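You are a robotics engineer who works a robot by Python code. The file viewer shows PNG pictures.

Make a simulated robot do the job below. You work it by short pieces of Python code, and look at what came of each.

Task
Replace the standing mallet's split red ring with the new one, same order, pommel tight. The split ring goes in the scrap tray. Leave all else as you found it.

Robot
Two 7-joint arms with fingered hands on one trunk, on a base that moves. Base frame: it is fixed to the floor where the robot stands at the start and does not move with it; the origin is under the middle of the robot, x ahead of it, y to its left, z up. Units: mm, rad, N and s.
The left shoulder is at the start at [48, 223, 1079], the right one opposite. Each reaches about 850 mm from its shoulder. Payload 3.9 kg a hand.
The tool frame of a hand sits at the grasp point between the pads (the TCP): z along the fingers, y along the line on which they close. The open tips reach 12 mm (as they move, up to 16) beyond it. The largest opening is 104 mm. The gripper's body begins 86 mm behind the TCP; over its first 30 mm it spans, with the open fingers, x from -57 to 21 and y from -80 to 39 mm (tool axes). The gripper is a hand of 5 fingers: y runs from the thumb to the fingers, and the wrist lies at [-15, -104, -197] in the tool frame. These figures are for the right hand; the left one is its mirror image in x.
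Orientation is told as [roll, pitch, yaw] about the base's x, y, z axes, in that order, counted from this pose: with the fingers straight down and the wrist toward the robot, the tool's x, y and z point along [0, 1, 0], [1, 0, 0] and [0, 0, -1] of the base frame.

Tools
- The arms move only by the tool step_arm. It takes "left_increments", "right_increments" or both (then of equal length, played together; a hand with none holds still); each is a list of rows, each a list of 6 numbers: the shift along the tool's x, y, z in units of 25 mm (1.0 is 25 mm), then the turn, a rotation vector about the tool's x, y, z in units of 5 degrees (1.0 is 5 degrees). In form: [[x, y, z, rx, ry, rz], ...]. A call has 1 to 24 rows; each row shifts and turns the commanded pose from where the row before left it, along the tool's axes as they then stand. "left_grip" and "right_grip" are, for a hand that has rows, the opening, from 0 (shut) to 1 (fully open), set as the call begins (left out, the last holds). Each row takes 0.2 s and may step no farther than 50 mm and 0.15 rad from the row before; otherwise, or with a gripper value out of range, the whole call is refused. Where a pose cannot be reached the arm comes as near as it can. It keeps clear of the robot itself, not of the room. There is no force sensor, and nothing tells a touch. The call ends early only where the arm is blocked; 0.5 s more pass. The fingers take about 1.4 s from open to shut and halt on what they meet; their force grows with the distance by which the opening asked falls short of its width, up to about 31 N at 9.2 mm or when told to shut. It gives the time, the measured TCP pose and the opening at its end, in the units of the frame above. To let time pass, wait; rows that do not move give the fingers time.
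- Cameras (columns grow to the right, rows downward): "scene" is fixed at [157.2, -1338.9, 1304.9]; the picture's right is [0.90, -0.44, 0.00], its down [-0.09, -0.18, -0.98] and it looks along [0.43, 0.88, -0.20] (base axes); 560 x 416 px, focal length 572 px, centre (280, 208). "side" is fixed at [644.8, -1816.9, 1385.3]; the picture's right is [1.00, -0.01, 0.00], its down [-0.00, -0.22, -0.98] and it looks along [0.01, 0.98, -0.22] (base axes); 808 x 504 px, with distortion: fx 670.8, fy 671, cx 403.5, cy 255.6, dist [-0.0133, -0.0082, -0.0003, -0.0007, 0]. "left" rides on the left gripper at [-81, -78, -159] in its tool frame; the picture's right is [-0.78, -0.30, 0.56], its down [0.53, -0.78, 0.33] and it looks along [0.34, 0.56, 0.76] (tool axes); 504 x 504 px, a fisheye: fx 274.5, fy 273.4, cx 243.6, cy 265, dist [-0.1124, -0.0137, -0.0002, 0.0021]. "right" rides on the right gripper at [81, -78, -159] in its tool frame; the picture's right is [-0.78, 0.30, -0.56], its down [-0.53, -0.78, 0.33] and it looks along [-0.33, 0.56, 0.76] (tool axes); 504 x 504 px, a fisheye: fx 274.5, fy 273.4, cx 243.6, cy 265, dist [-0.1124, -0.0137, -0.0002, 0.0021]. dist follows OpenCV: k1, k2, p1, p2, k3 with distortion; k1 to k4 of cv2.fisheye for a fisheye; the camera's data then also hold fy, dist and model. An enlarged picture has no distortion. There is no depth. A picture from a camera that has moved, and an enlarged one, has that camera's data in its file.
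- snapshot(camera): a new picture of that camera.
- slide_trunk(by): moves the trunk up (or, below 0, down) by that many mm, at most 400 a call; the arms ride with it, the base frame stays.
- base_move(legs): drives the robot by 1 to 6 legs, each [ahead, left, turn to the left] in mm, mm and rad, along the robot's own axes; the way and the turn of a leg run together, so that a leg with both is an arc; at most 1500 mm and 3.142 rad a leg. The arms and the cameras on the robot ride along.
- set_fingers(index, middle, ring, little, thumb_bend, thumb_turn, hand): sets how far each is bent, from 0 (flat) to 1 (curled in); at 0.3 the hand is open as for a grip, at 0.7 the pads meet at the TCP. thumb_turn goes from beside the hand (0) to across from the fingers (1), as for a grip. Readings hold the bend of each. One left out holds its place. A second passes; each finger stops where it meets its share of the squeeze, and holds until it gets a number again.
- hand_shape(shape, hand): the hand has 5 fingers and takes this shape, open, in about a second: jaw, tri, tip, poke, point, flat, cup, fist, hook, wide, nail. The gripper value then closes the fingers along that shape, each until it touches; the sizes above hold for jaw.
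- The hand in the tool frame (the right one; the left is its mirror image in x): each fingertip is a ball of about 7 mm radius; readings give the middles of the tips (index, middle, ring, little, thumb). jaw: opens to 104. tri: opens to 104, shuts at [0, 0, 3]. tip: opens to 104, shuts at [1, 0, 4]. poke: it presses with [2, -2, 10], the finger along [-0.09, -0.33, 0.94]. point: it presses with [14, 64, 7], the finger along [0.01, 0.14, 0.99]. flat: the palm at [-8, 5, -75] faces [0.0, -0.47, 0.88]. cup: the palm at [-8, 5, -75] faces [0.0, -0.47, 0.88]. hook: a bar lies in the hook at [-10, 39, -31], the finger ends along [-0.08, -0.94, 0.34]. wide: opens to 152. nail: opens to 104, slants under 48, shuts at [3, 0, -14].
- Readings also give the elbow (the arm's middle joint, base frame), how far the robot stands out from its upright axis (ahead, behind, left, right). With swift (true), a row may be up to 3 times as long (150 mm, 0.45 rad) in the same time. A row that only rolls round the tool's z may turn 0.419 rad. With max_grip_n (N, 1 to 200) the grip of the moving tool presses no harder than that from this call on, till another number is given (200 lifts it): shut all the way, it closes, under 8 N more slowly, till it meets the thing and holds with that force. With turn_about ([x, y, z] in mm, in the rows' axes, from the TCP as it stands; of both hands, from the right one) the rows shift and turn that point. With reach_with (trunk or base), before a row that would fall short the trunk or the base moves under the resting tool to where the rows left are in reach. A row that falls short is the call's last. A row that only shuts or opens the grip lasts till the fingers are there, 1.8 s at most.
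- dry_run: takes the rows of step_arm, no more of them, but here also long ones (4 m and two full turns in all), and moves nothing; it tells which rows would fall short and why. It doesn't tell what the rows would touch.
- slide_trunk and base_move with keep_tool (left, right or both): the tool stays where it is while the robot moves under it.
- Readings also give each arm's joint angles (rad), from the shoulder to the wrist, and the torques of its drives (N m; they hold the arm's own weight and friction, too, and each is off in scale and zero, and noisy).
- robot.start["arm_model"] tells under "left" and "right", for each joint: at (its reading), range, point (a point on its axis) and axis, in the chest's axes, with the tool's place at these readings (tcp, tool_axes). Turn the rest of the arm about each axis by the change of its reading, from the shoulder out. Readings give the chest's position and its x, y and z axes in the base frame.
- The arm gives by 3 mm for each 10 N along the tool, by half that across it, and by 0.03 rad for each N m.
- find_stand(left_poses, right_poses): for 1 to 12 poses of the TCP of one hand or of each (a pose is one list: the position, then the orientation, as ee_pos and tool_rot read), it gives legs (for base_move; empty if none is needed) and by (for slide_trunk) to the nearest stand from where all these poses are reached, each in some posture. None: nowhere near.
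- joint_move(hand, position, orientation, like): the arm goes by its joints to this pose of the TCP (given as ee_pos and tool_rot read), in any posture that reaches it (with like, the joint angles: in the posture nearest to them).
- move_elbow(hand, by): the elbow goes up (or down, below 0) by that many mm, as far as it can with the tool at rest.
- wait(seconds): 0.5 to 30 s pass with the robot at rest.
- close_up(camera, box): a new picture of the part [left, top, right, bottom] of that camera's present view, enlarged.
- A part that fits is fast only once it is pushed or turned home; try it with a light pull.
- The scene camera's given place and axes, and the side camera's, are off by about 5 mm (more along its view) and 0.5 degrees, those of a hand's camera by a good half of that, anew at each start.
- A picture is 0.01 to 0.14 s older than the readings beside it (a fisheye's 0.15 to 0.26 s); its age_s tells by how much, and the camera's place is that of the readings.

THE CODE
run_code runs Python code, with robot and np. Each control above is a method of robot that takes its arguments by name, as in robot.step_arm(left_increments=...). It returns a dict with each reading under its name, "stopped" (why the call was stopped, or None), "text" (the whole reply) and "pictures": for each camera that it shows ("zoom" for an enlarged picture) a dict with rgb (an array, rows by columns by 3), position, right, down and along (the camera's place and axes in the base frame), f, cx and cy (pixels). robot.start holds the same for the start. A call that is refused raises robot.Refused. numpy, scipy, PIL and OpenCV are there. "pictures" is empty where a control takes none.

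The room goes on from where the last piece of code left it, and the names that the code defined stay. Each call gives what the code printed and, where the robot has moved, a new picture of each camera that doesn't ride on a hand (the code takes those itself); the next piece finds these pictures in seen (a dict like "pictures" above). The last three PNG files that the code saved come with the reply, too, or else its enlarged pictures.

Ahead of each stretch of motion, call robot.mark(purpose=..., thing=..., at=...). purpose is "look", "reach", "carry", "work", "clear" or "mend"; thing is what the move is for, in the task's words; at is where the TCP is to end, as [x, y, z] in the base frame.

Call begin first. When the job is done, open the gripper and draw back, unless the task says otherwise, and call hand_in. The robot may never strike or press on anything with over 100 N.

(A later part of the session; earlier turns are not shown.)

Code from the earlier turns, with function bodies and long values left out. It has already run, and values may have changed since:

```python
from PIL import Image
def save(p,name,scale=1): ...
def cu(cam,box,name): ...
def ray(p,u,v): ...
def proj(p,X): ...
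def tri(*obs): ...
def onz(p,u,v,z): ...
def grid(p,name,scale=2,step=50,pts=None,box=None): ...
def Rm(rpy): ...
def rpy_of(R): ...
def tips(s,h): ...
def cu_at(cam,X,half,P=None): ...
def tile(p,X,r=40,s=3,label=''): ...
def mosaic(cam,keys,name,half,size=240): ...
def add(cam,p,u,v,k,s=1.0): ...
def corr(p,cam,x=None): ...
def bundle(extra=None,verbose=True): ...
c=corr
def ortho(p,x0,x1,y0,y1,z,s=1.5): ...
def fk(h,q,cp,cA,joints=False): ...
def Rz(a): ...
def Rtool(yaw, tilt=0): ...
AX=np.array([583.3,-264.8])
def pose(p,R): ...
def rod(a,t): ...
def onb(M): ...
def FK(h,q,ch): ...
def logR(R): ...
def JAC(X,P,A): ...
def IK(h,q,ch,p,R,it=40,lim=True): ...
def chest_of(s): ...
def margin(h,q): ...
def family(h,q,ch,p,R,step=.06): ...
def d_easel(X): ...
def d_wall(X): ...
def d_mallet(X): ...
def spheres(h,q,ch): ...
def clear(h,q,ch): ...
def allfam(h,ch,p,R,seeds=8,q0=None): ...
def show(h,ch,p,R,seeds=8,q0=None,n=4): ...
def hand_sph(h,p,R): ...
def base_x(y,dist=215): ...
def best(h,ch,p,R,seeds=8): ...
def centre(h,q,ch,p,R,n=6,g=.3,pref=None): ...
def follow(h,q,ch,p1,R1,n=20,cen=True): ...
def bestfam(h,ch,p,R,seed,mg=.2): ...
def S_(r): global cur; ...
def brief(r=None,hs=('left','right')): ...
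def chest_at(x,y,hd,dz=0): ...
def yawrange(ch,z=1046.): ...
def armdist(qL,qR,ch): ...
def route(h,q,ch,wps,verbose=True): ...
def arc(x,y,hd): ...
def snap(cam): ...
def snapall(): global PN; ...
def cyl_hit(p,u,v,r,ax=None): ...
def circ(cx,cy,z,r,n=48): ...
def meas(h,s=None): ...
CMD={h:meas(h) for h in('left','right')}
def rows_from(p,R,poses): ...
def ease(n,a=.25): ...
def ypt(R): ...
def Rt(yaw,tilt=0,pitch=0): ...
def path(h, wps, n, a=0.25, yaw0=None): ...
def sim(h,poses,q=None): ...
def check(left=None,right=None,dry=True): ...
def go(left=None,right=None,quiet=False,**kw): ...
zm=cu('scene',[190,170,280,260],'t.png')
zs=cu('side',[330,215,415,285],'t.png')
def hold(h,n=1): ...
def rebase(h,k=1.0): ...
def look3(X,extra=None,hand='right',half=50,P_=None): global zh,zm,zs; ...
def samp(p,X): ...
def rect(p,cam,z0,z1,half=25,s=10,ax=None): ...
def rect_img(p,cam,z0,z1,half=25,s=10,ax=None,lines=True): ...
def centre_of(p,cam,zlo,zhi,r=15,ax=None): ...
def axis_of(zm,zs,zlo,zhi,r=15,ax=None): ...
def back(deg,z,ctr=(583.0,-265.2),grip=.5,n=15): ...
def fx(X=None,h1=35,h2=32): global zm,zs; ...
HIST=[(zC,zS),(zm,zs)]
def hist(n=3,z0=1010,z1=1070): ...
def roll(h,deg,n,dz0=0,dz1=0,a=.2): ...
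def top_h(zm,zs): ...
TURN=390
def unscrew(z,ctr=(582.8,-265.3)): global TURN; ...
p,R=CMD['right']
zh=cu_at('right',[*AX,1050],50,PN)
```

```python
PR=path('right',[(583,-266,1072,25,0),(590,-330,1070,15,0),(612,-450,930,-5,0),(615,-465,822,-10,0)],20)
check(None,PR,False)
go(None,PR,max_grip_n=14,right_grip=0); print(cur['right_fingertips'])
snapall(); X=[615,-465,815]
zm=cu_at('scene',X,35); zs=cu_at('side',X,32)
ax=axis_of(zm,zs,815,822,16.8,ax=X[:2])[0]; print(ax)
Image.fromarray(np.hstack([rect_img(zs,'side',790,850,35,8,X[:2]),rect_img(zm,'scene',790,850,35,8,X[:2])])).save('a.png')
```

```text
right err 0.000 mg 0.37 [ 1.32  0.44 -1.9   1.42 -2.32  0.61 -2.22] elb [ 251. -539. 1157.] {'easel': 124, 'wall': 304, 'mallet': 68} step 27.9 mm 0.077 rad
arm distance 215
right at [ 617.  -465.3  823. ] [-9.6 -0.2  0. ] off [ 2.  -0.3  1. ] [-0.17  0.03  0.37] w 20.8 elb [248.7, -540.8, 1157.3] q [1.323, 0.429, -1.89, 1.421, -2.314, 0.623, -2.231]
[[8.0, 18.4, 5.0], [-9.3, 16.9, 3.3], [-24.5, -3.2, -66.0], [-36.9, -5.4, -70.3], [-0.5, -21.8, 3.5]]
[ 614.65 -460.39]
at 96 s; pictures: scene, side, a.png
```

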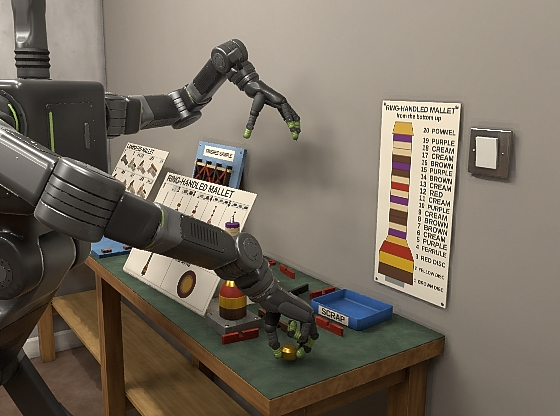

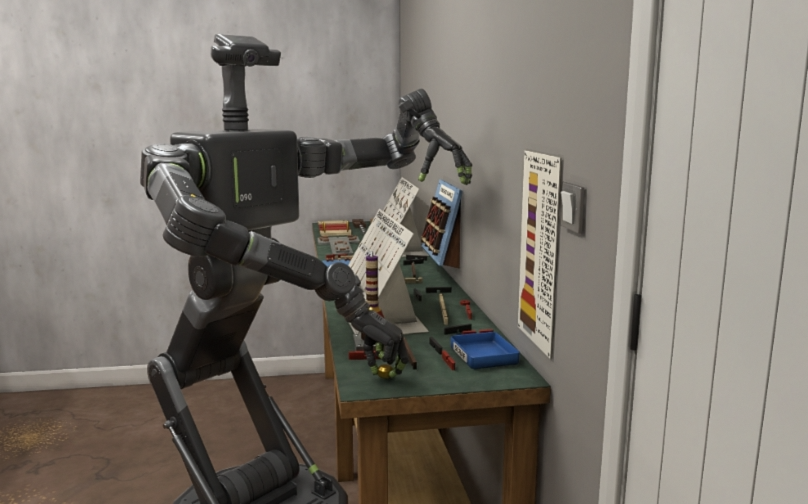

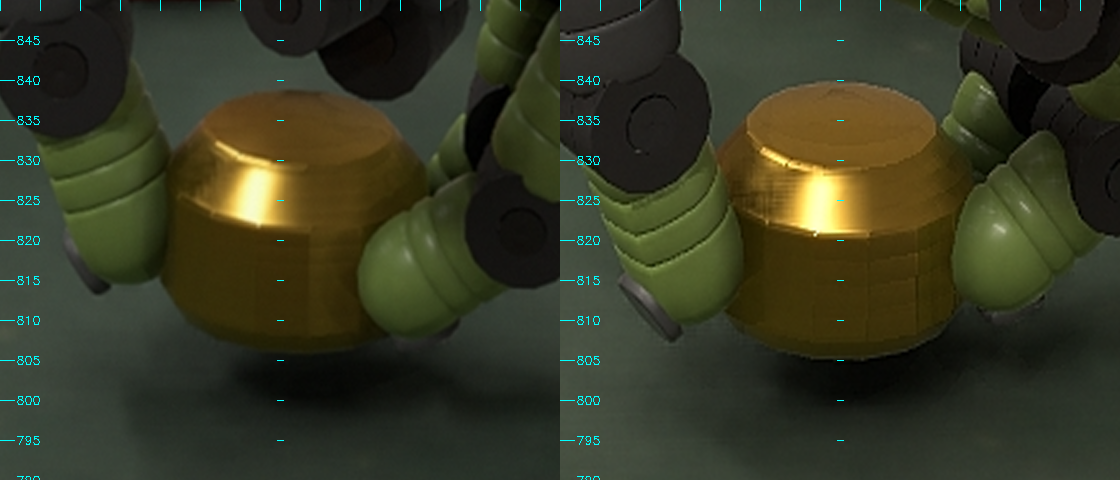

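```python
p,R=CMD['right']; go(None,[(p-[0,0,z_],R) for z_ in(3.5,7,9.3,10.4)])
robot.mark(purpose='clear',thing='pommel',at=[615,-465,860])
go(None,hold('right'),right_grip=.55)
X=[616,-464,810]; zm=cu_at('scene',X,35); zs=cu_at('side',X,32)
POM=axis_of(zm,zs,805,812,16.8,ax=X[:2])[0]; print(POM)
Image.fromarray(np.hstack([rect_img(zs,'side',790,850,35,8,POM),rect_img(zm,'scene',790,850,35,8,POM)])).save('a.png')
fx(); AX=np.array([583.15,-265.3]); Image.fromarray(np.hstack([rect_img(zs,'side',1015,1055,22,12),rect_img(zm,'scene',1015,1055,22,12)])).save('b.png')
print(cur['right_fingertips'])
```

```text
right at [ 617.8 -466.2  813.4] [-9.6 -0.2 -0.1] off [ 2.8 -1.2  1.8] [-0.19 -0.08  0.37] w 20.8 elb [251.5, -539.6, 1150.3] q [1.304, 0.422, -1.892, 1.4, -2.332, 0.609, -2.227]
right at [ 615.8 -463.3  811.3] [-9.6 -0.2  0. ] off [ 0.8  1.7 -0.3] [-0.17  0.03  0.37] w 58.5 elb [250.1, -538.8, 1147.9] q [1.3, 0.421, -1.892, 1.398, -2.334, 0.607, -2.225]
[ 615.71 -462.28]
[[9.6, 36.4, 4.0], [-7.3, 37.6, 3.6], [-26.0, -6.7, -55.3], [-36.0, -8.5, -62.1], [-0.3, -37.1, 3.1]]
at 98 s; pictures: scene, side, a.png, b.png
```

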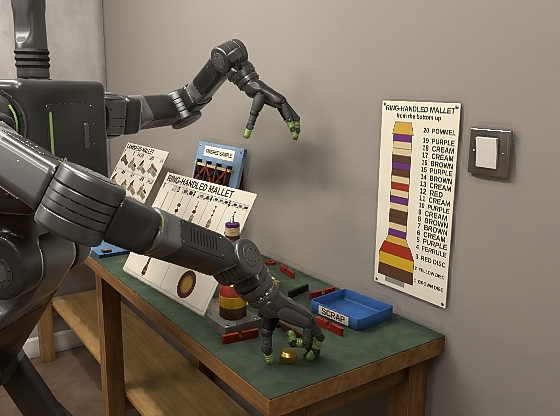

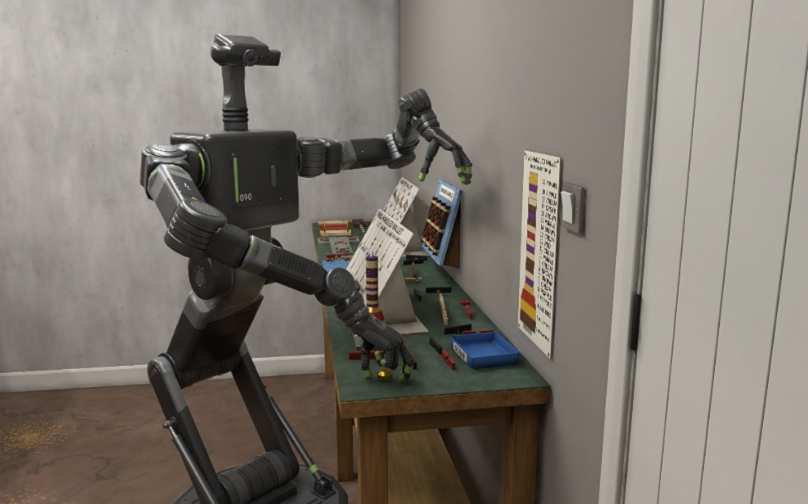

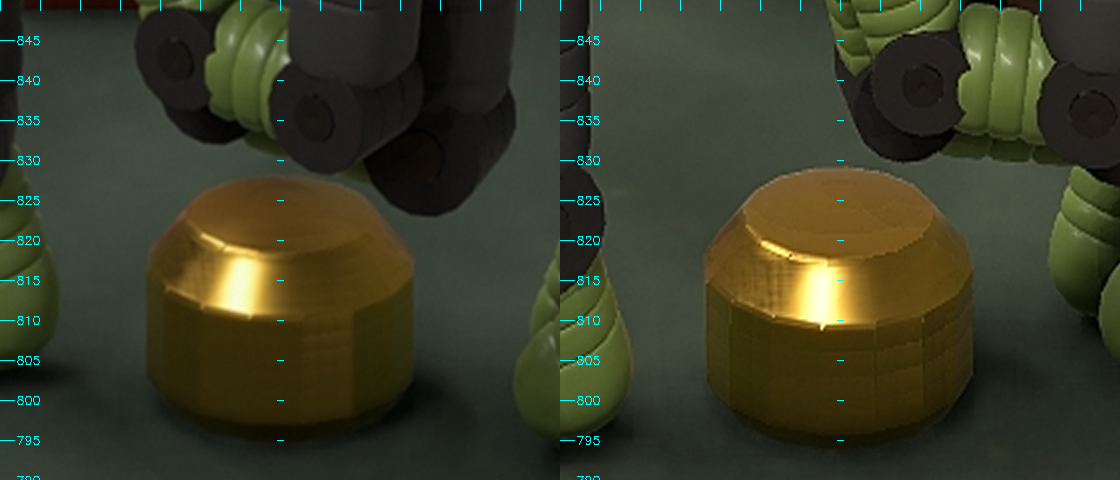

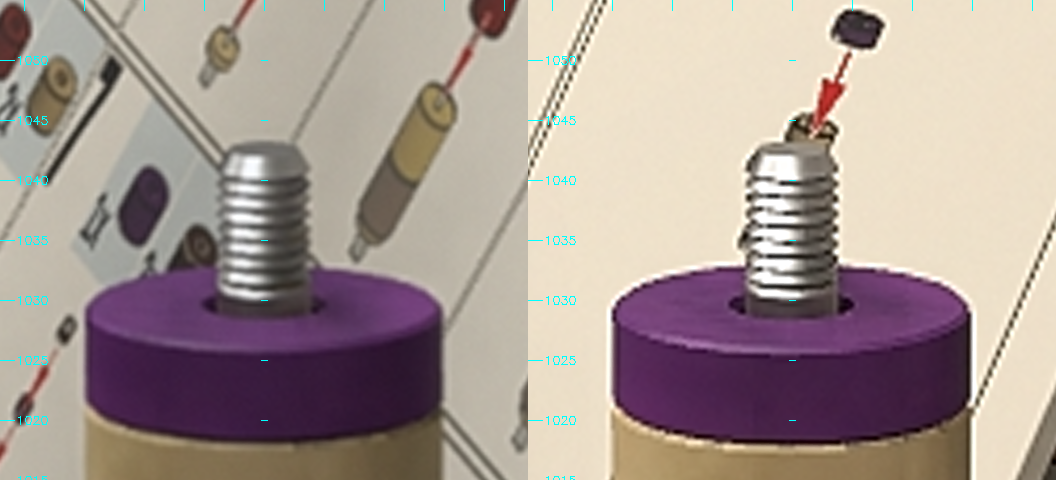

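```python
robot.mark(purpose='reach',thing='the seven rings above the split ring',at=[583,-266,982])
BIAS=np.array([.9,0.1,.4])
PR=path('right',[(615,-462,870,-10,0),(603,-410,1020,-10,0),(586,-300,1078,-10,0),(582.2,-266.3,1060,-10,0),(582.2,-266.3,1035,-10,0)],20)
check(None,PR,False); print(np.array([p for p,R in PR[-10:]]).round(1))
```

```text
right err 0.000 mg 0.50 [ 1.74  0.25 -1.74  2.01 -2.13  1.21 -1.75] elb [ 309. -509. 1287.] {'easel': 116, 'wall': 306, 'mallet': 63} step 27.7 mm 0.000 rad
arm distance 184
[[ 601.9 -404.3 1026.5]
 [ 598.7 -386.3 1042.3]
 [ 595.1 -363.8 1057.1]
 [ 591.4 -339.2 1069.1]
 [ 587.9 -314.6 1076.5]
 [ 584.9 -291.1 1076.7]
 [ 582.5 -268.7 1065.1]
 [ 582.2 -266.3 1051.9]
 [ 582.2 -266.3 1039.6]
 [ 582.2 -266.3 1035. ]]
at 98 s; pictures: none, as the robot has not moved
```

```python
PR=path('right',[(615,-462,870,-10,0),(603,-410,1020,-10,0),(586,-305,1076,-10,0),(582.2,-266.0,1058,-10,0),(582.2,-266.0,1012,-10,0)],22,a=.3)
go(None,PR,right_grip=.45); print(cur['right_fingertips'])
P_=np.vstack([tips(cur,'right'),circ(*AX,1029.5,15),circ(*AX,1042.6,2.8,12)])
look3([*AX,1030],P_=P_,half=55)
```

```text
right at [ 581.5 -264.8 1012.4] [-9.6 -0.2  0.1] off [-0.7  1.2  0.4] [-0.15  0.14  0.37] w 46.2 elb [308.3, -511.4, 1281.2] q [1.721, 0.229, -1.784, 2.009, -2.176, 1.187, -1.716]
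[[8.2, 29.6, 3.5], [-9.6, 30.0, 4.0], [-25.0, -7.2, -55.2], [-35.9, -8.3, -61.0], [0.0, -31.7, 3.2]]
at 103 s; pictures: scene, side, a.png, b.png, c.png
```

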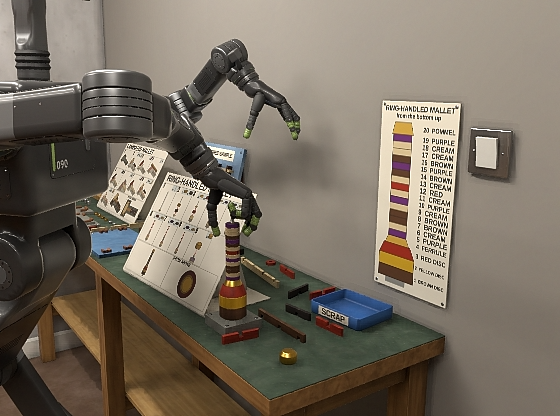

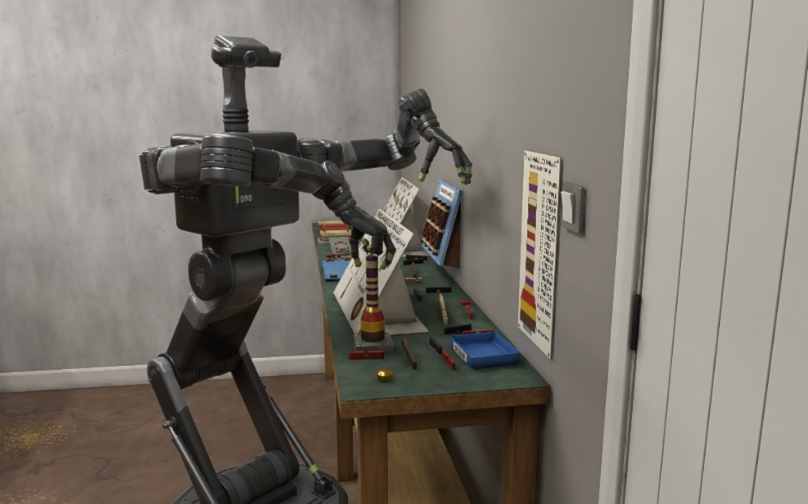

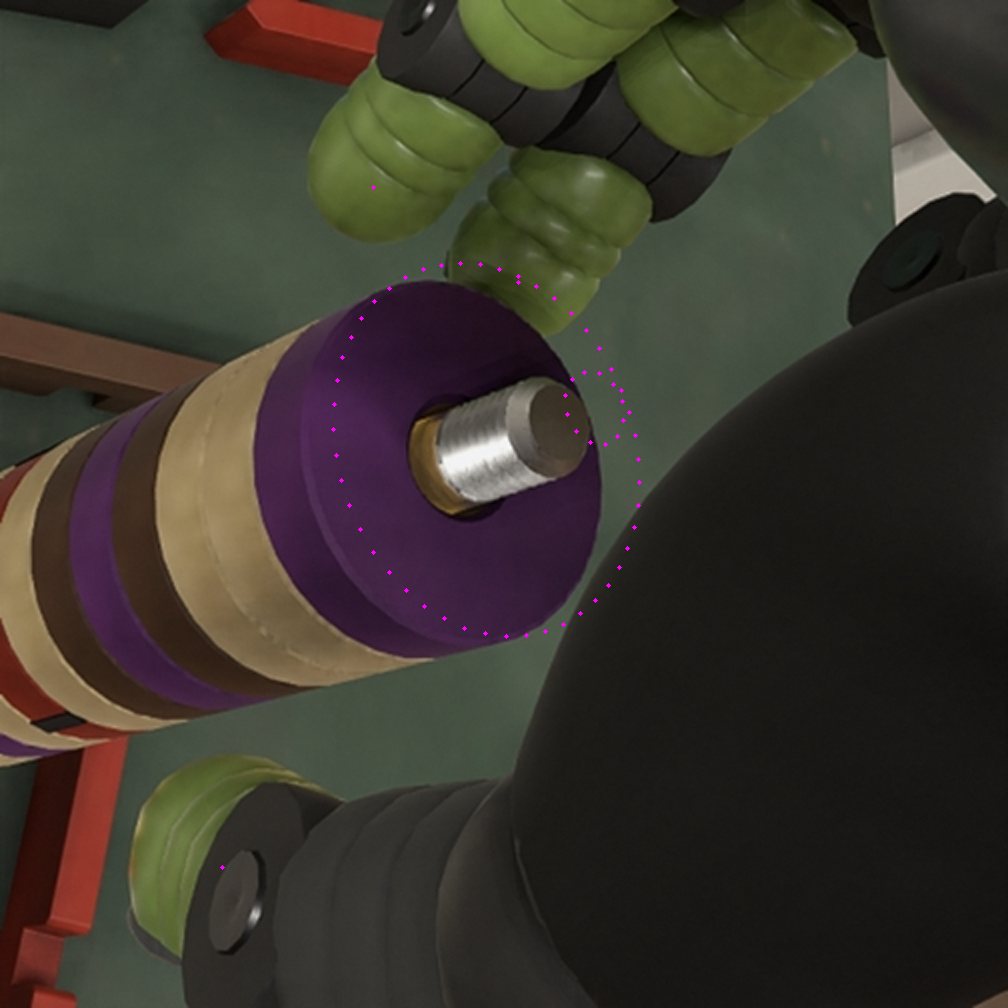

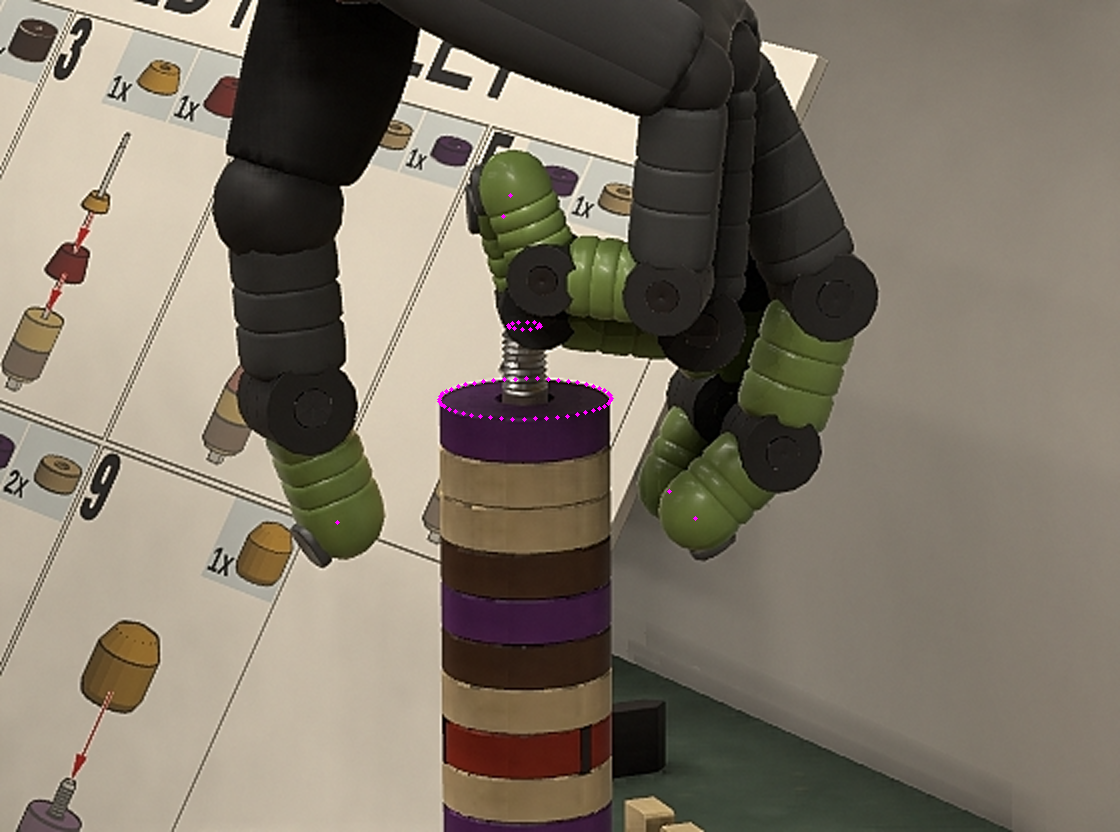

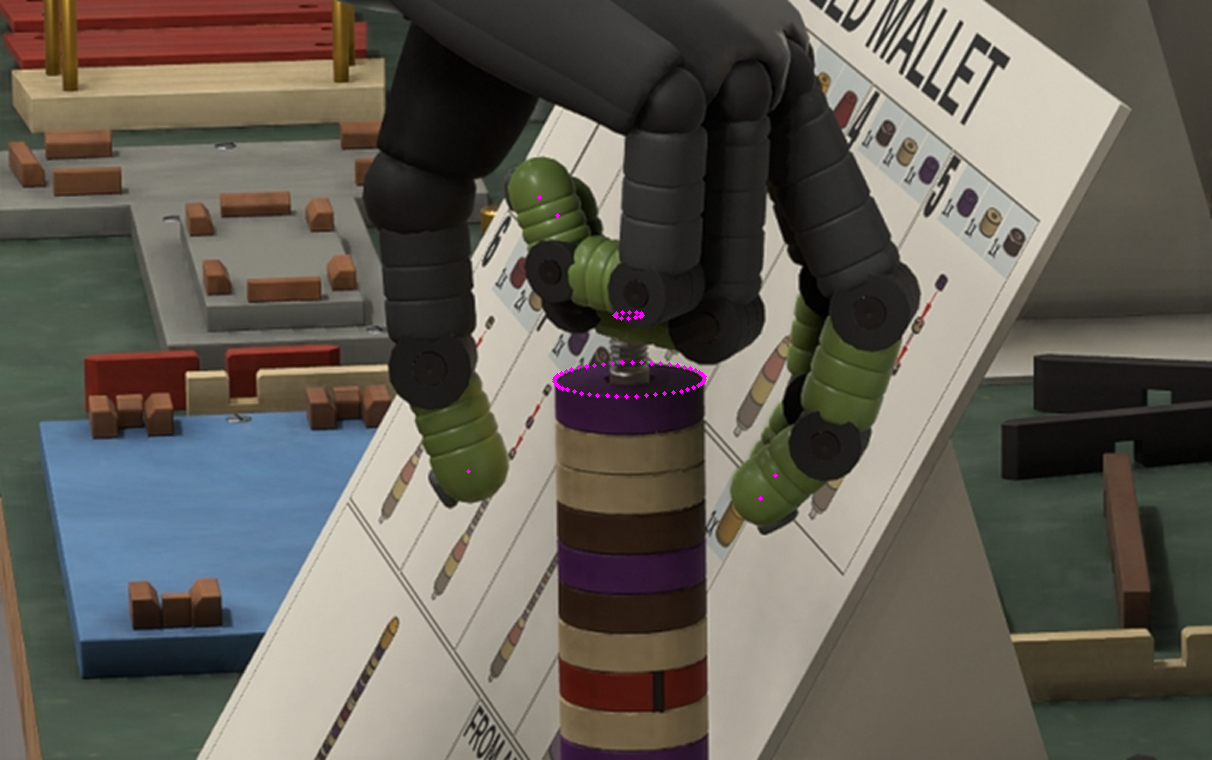

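```python
PR=path('right',[(583.2,-266.7,981.4,-10,0)],6,a=.4); PR+=[PR[-1]]
go(None,PR,right_grip=.36); print(cur['right_fingertips'], tips(cur,'right').round(1))
P_=np.vstack([tips(cur,'right'),circ(*AX,1029.5,15),circ(*AX,972.8,15)])
look3([*AX,1000],P_=P_,half=55)
```

```text
right at [ 583.5 -266.   982.1] [-9.6 -0.2  0. ] off [0.3 0.7 0.7] [-0.17  0.03  0.37] w 37.7 elb [316.1, -511.9, 1254.5] q [1.663, 0.222, -1.831, 1.991, -2.26, 1.162, -1.691]
[[8.7, 25.3, 3.9], [-9.1, 26.1, 3.8], [-25.0, -7.2, -55.2], [-36.4, -7.9, -60.4], [-0.1, -26.1, 2.2]] [[ 609.9 -261.7  978.2]
 [ 607.7 -279.3  978.3]
 [ 572.2 -289.3 1037.4]
 [ 569.7 -300.4 1042.6]
 [ 557.7 -261.7  979.9]]
at 105 s; pictures: scene, side, a.png, b.png, c.png
```

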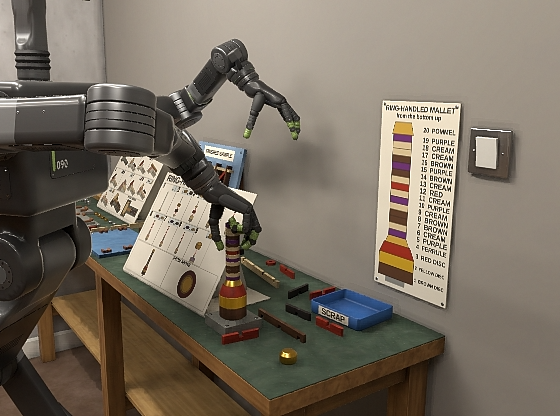

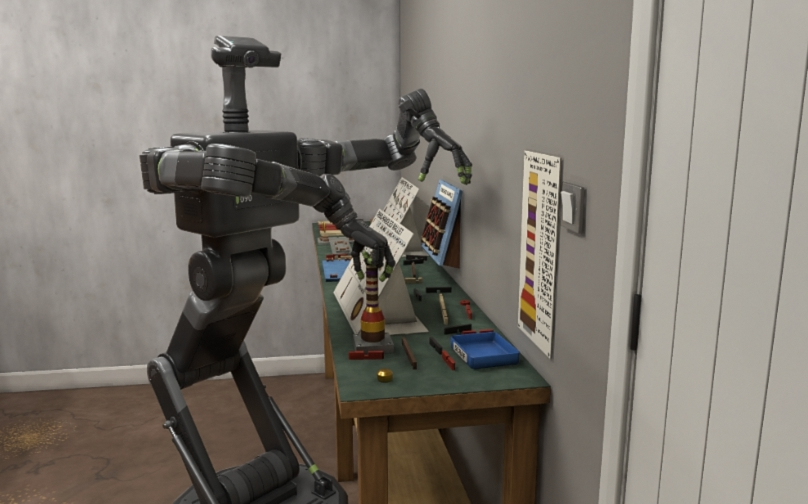

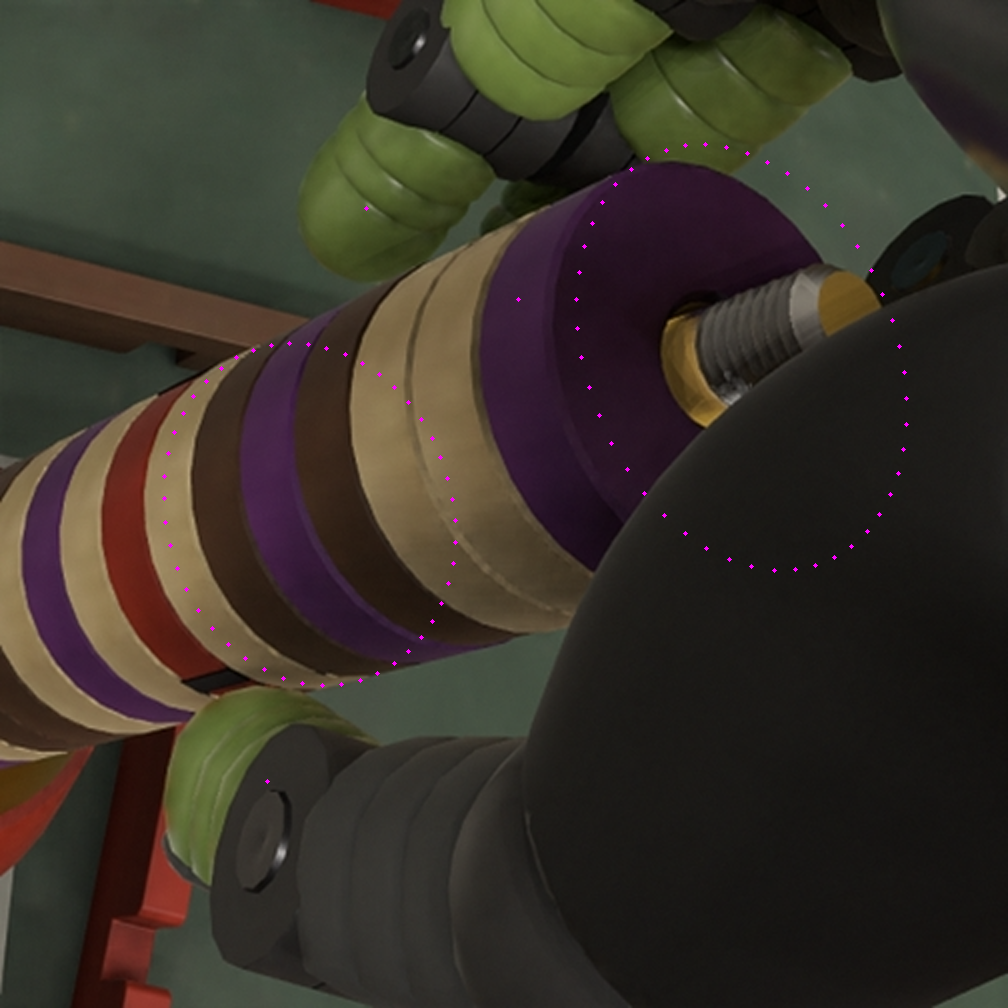

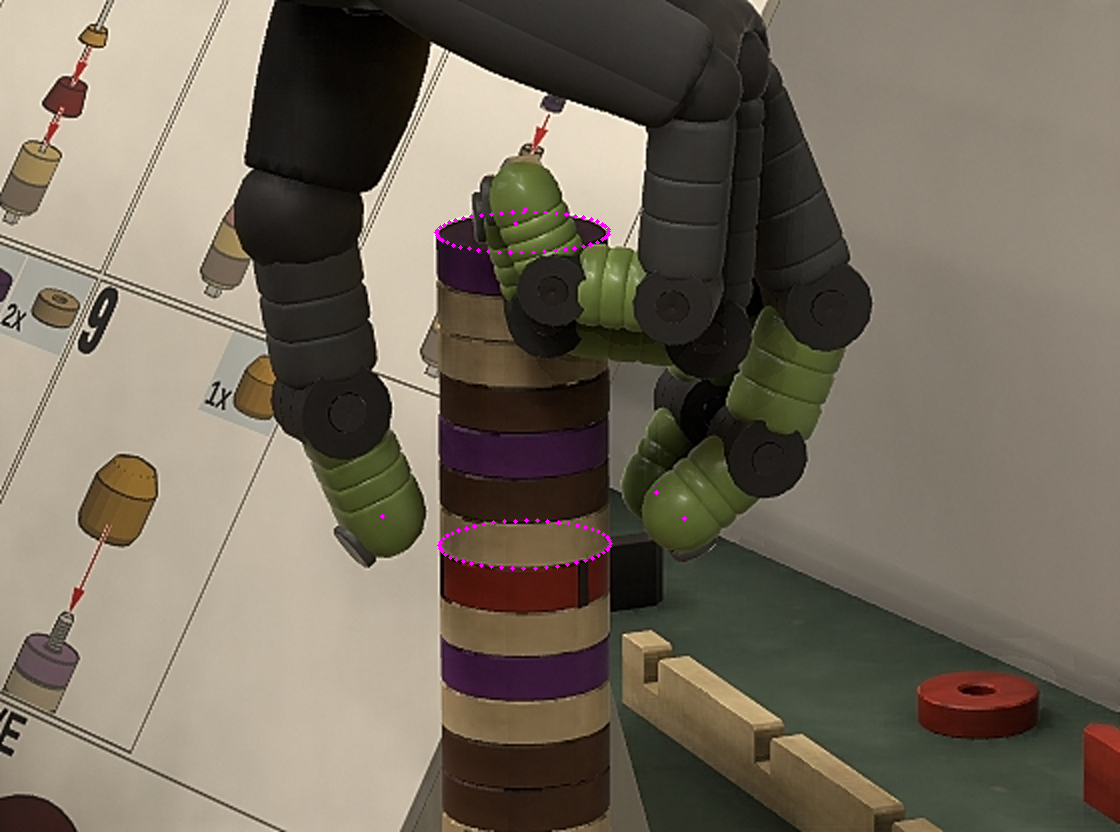

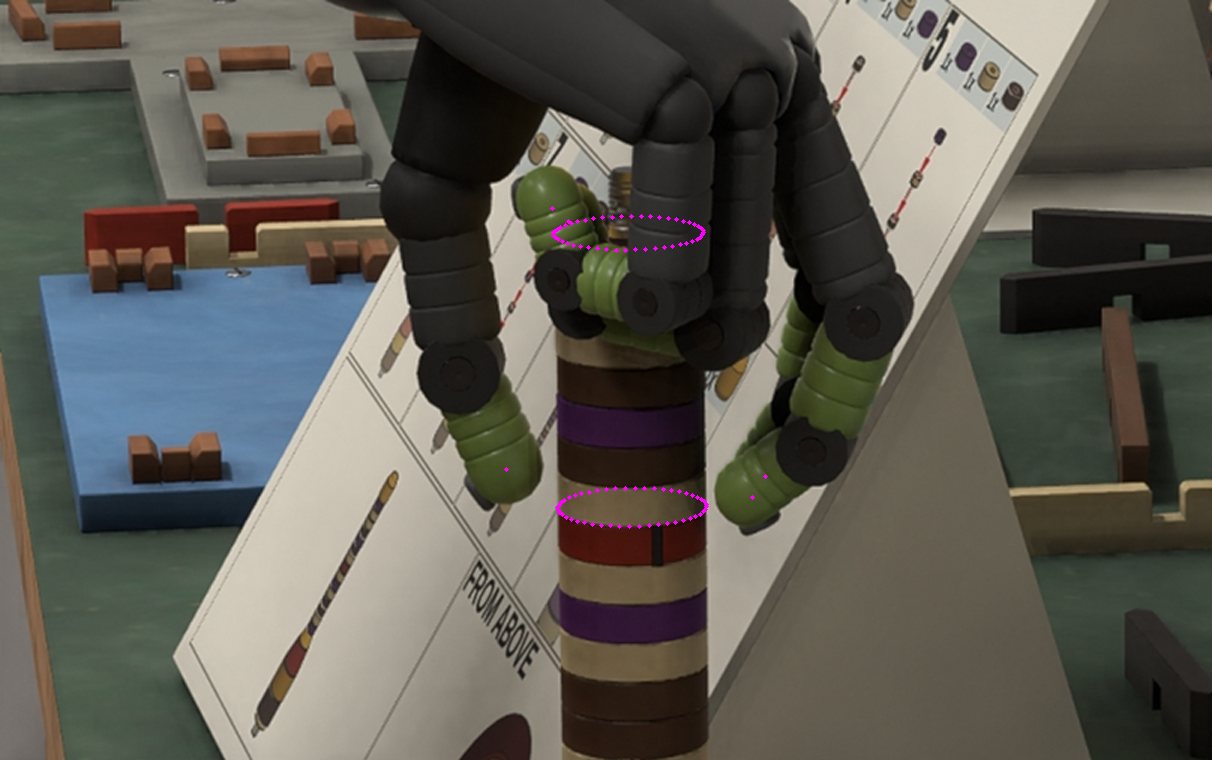

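```python
go(None,hold('right'),right_grip=0,max_grip_n=6); print(cur['right_fingertips'], tips(cur,'right').round(1))
look3([*AX,985],half=45)
print([axis_of(zm,zs,a,b)[0] for a,b in((945,960),(990,1003))])
```

```text
right at [ 583.3 -266.   982.1] [-9.6 -0.2  0. ] off [0.1 0.7 0.7] [-0.17  0.03  0.37] w 25.7 elb [316.1, -511.9, 1254.5] q [1.663, 0.222, -1.831, 1.991, -2.26, 1.162, -1.691]
[[9.0, 18.3, 4.0], [-8.5, 18.2, 4.3], [-24.7, -6.7, -57.0], [-36.0, -8.4, -64.1], [-0.1, -21.0, 3.6]] [[ 602.8 -260.2  978.1]
 [ 599.8 -277.4  977.8]
 [ 572.6 -289.1 1039.2]
 [ 569.  -299.9 1046.3]
 [ 562.6 -262.6  978.5]]
[array([ 583.1 , -265.29]), array([ 583.38, -264.85])]
at 106 s; pictures: scene, side, a.png, b.png, c.png
```

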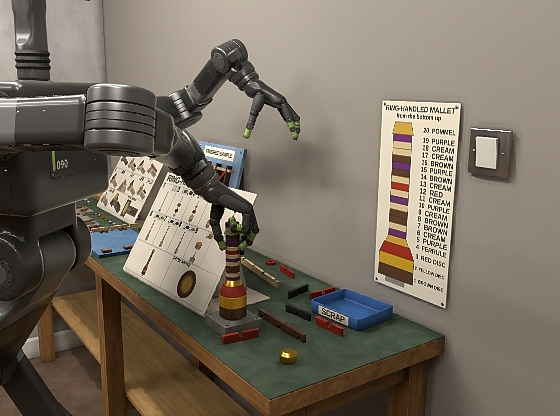

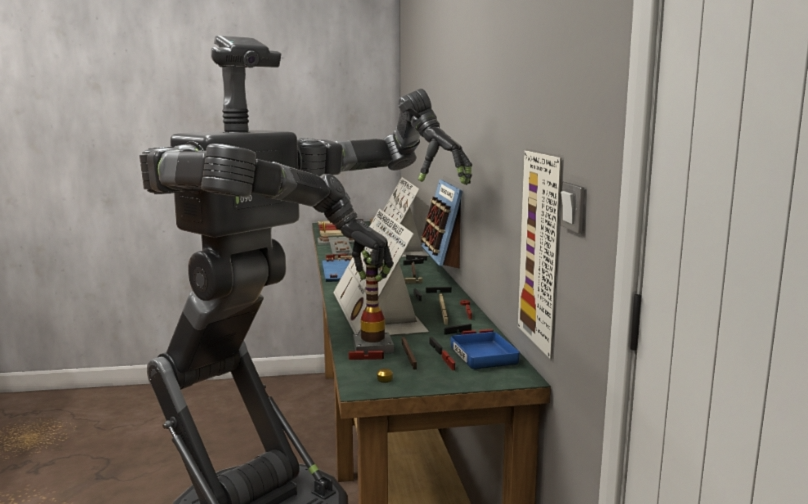

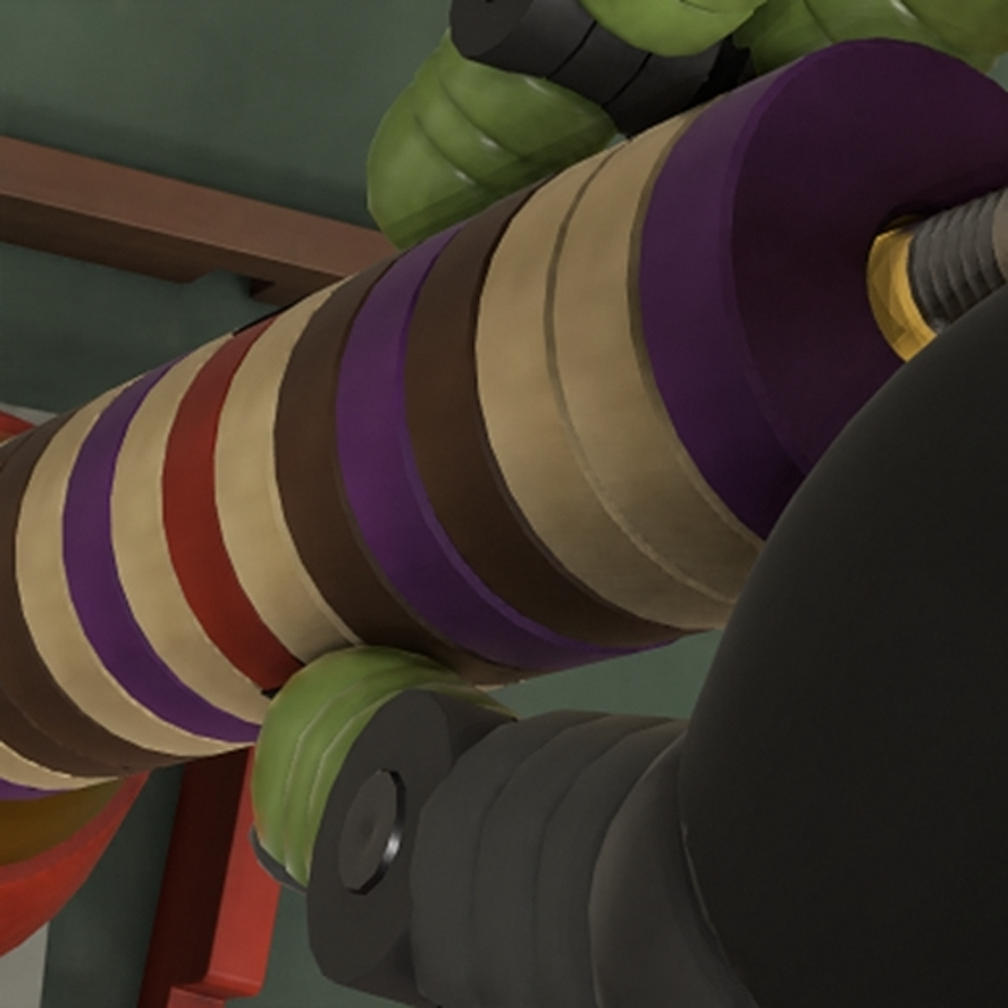

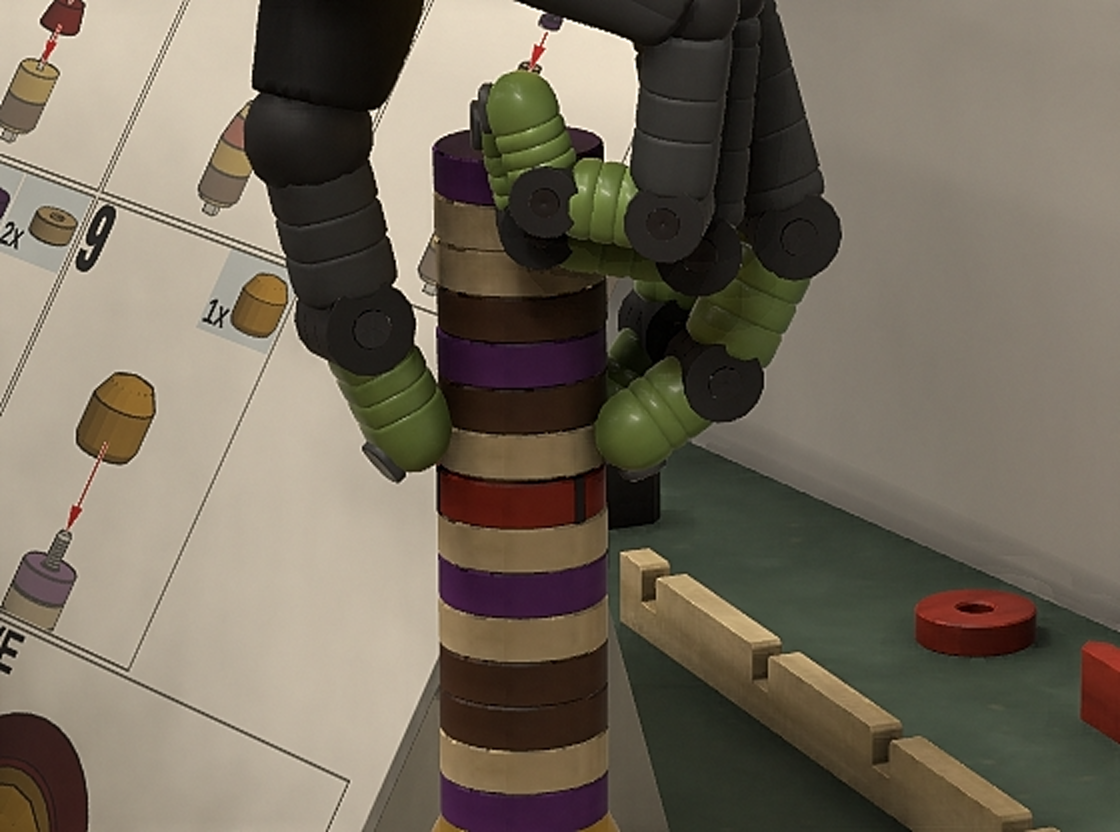

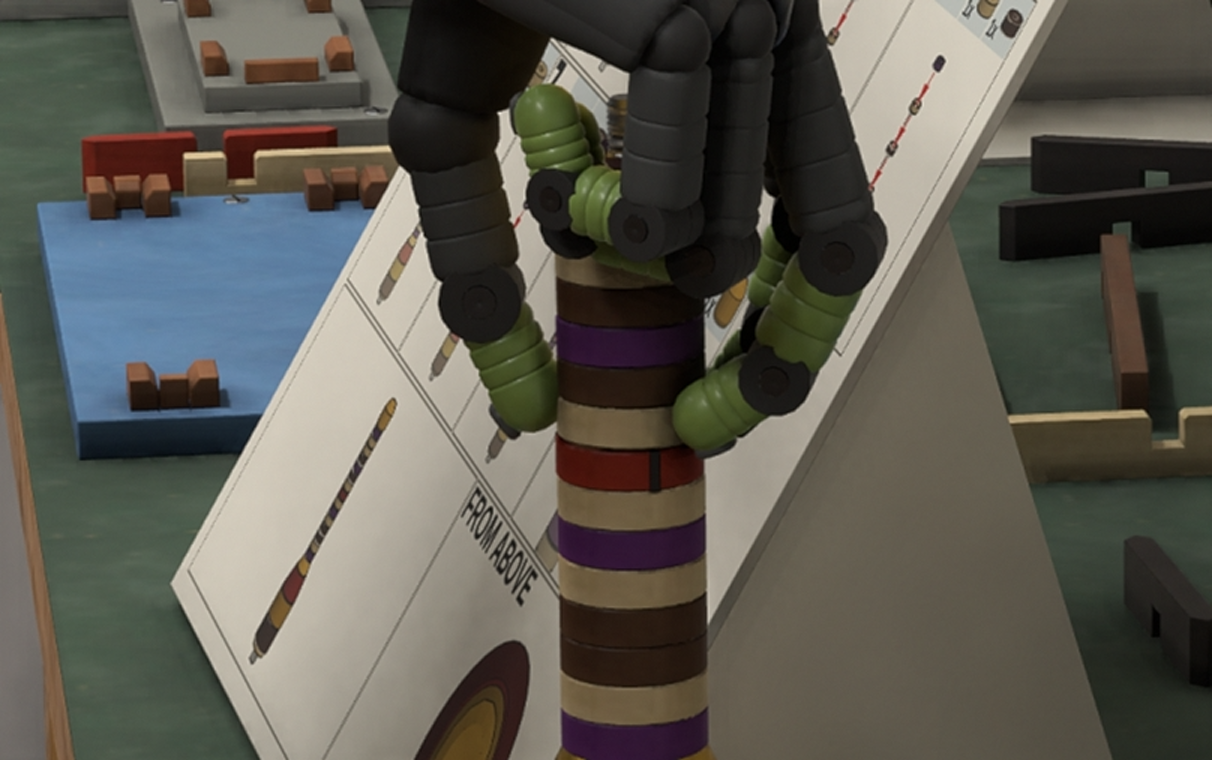

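```python
robot.mark(purpose='carry',thing='the seven rings above the split ring',at=[583,-266,1065])
def line(h,d,n,a=.4,holdn=0):
    p,R=CMD[h]; ps=[(p+np.array(d)*f,R) for f in ease(n,a)]; return ps+[ps[-1]]*holdn
go(None,line('right',[0,0,10],5)); print(cur['right_fingertips'])
look3([*AX,995],half=50)
```

```text
right at [ 584.8 -266.1  993.3] [-9.6 -0.2  0. ] off [1.6 0.6 1.9] [-0.17  0.03  0.37] w 23.2 elb [311.7, -509.3, 1264.4] q [1.682, 0.223, -1.815, 1.995, -2.231, 1.169, -1.703]
[[9.2, 17.0, 4.6], [-8.9, 17.2, 3.7], [-25.1, -6.6, -61.8], [-35.8, -6.1, -68.2], [-0.1, -21.0, 3.6]]
at 107 s; pictures: scene, side, a.png, b.png, c.png
```

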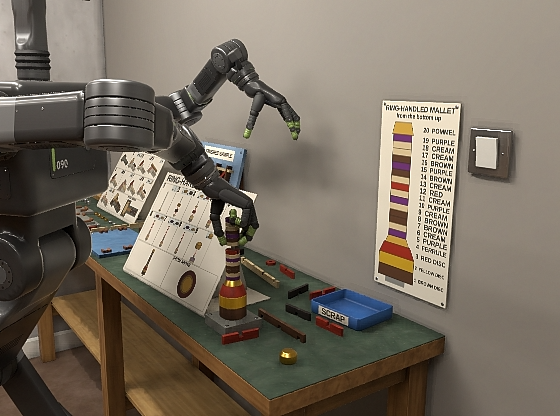

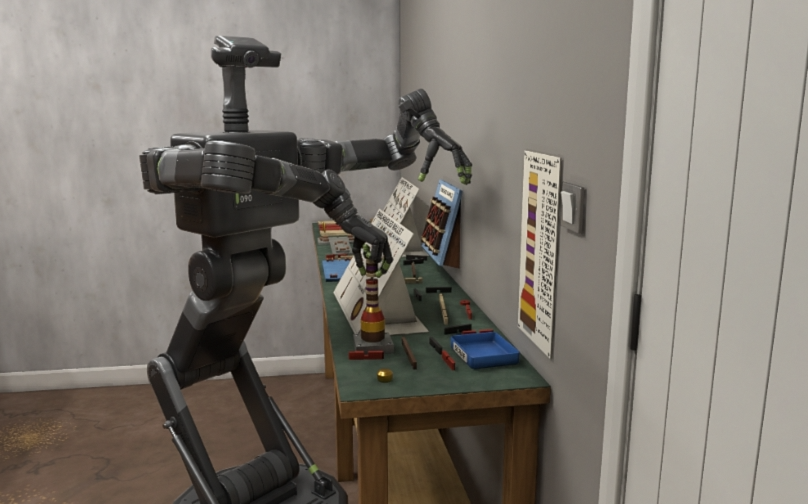

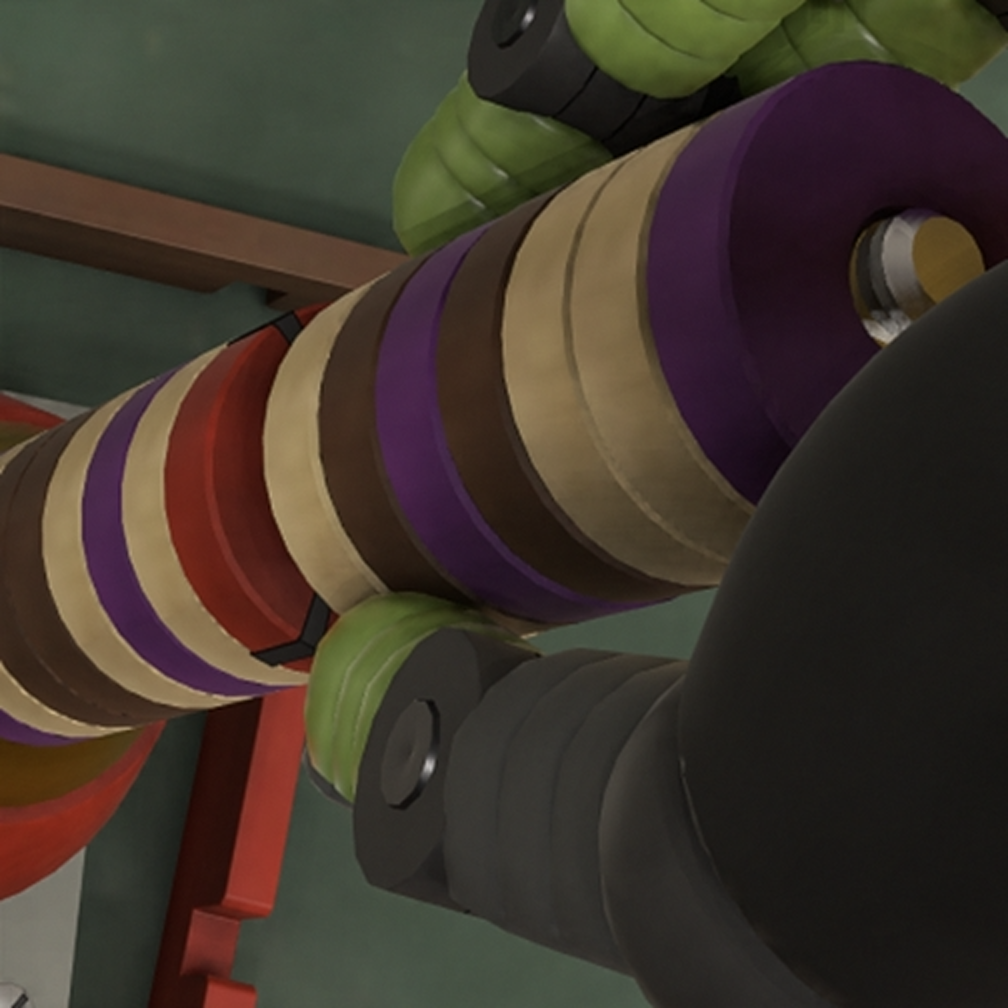

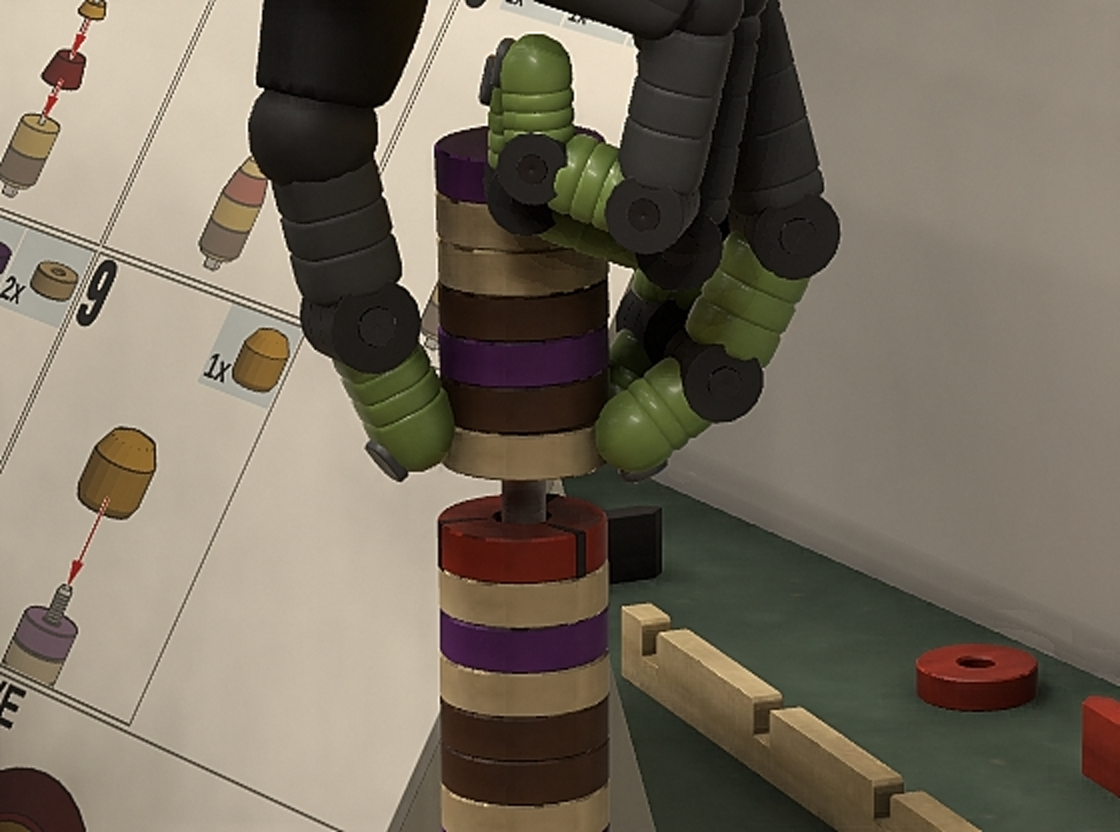

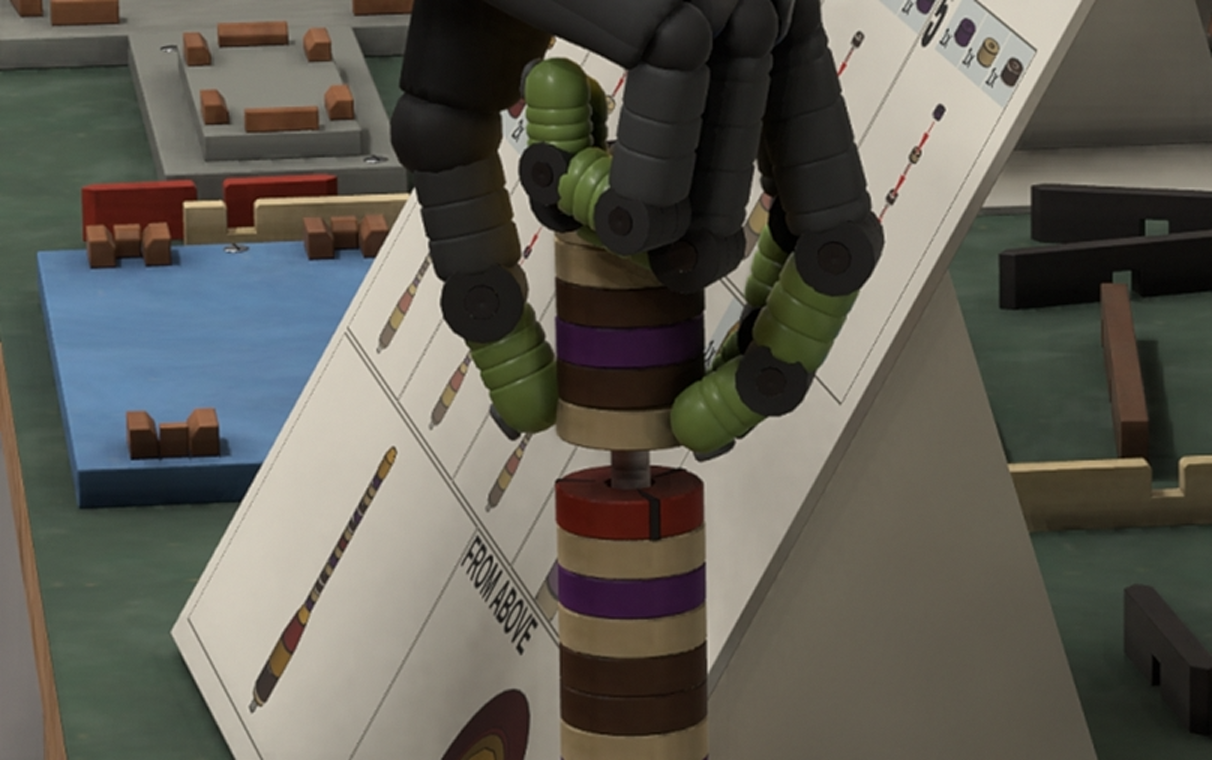

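```python
go(None,line('right',[0,0,54],12,holdn=1)); print(cur['right_fingertips'])
look3([*AX,1055],half=50)
print([axis_of(zm,zs,a,b)[0] for a,b in((1053,1060),(1061,1068))])
```

```text
right at [ 584.6 -266.2 1046.3] [-9.6 -0.2  0. ] off [1.4 0.5 0.9] [-0.17  0.03  0.37] w 23.1 elb [305.5, -509.5, 1295.2] q [1.778, 0.239, -1.73, 2.004, -2.084, 1.208, -1.763]
[[9.2, 17.0, 4.6], [-8.9, 17.2, 3.7], [-25.1, -6.6, -61.8], [-35.8, -6.1, -68.2], [-0.1, -21.0, 3.6]]
[array([ 583.28, -264.83]), array([ 582.98, -264.78])]
at 110 s; pictures: scene, side, a.png, b.png, c.png
```

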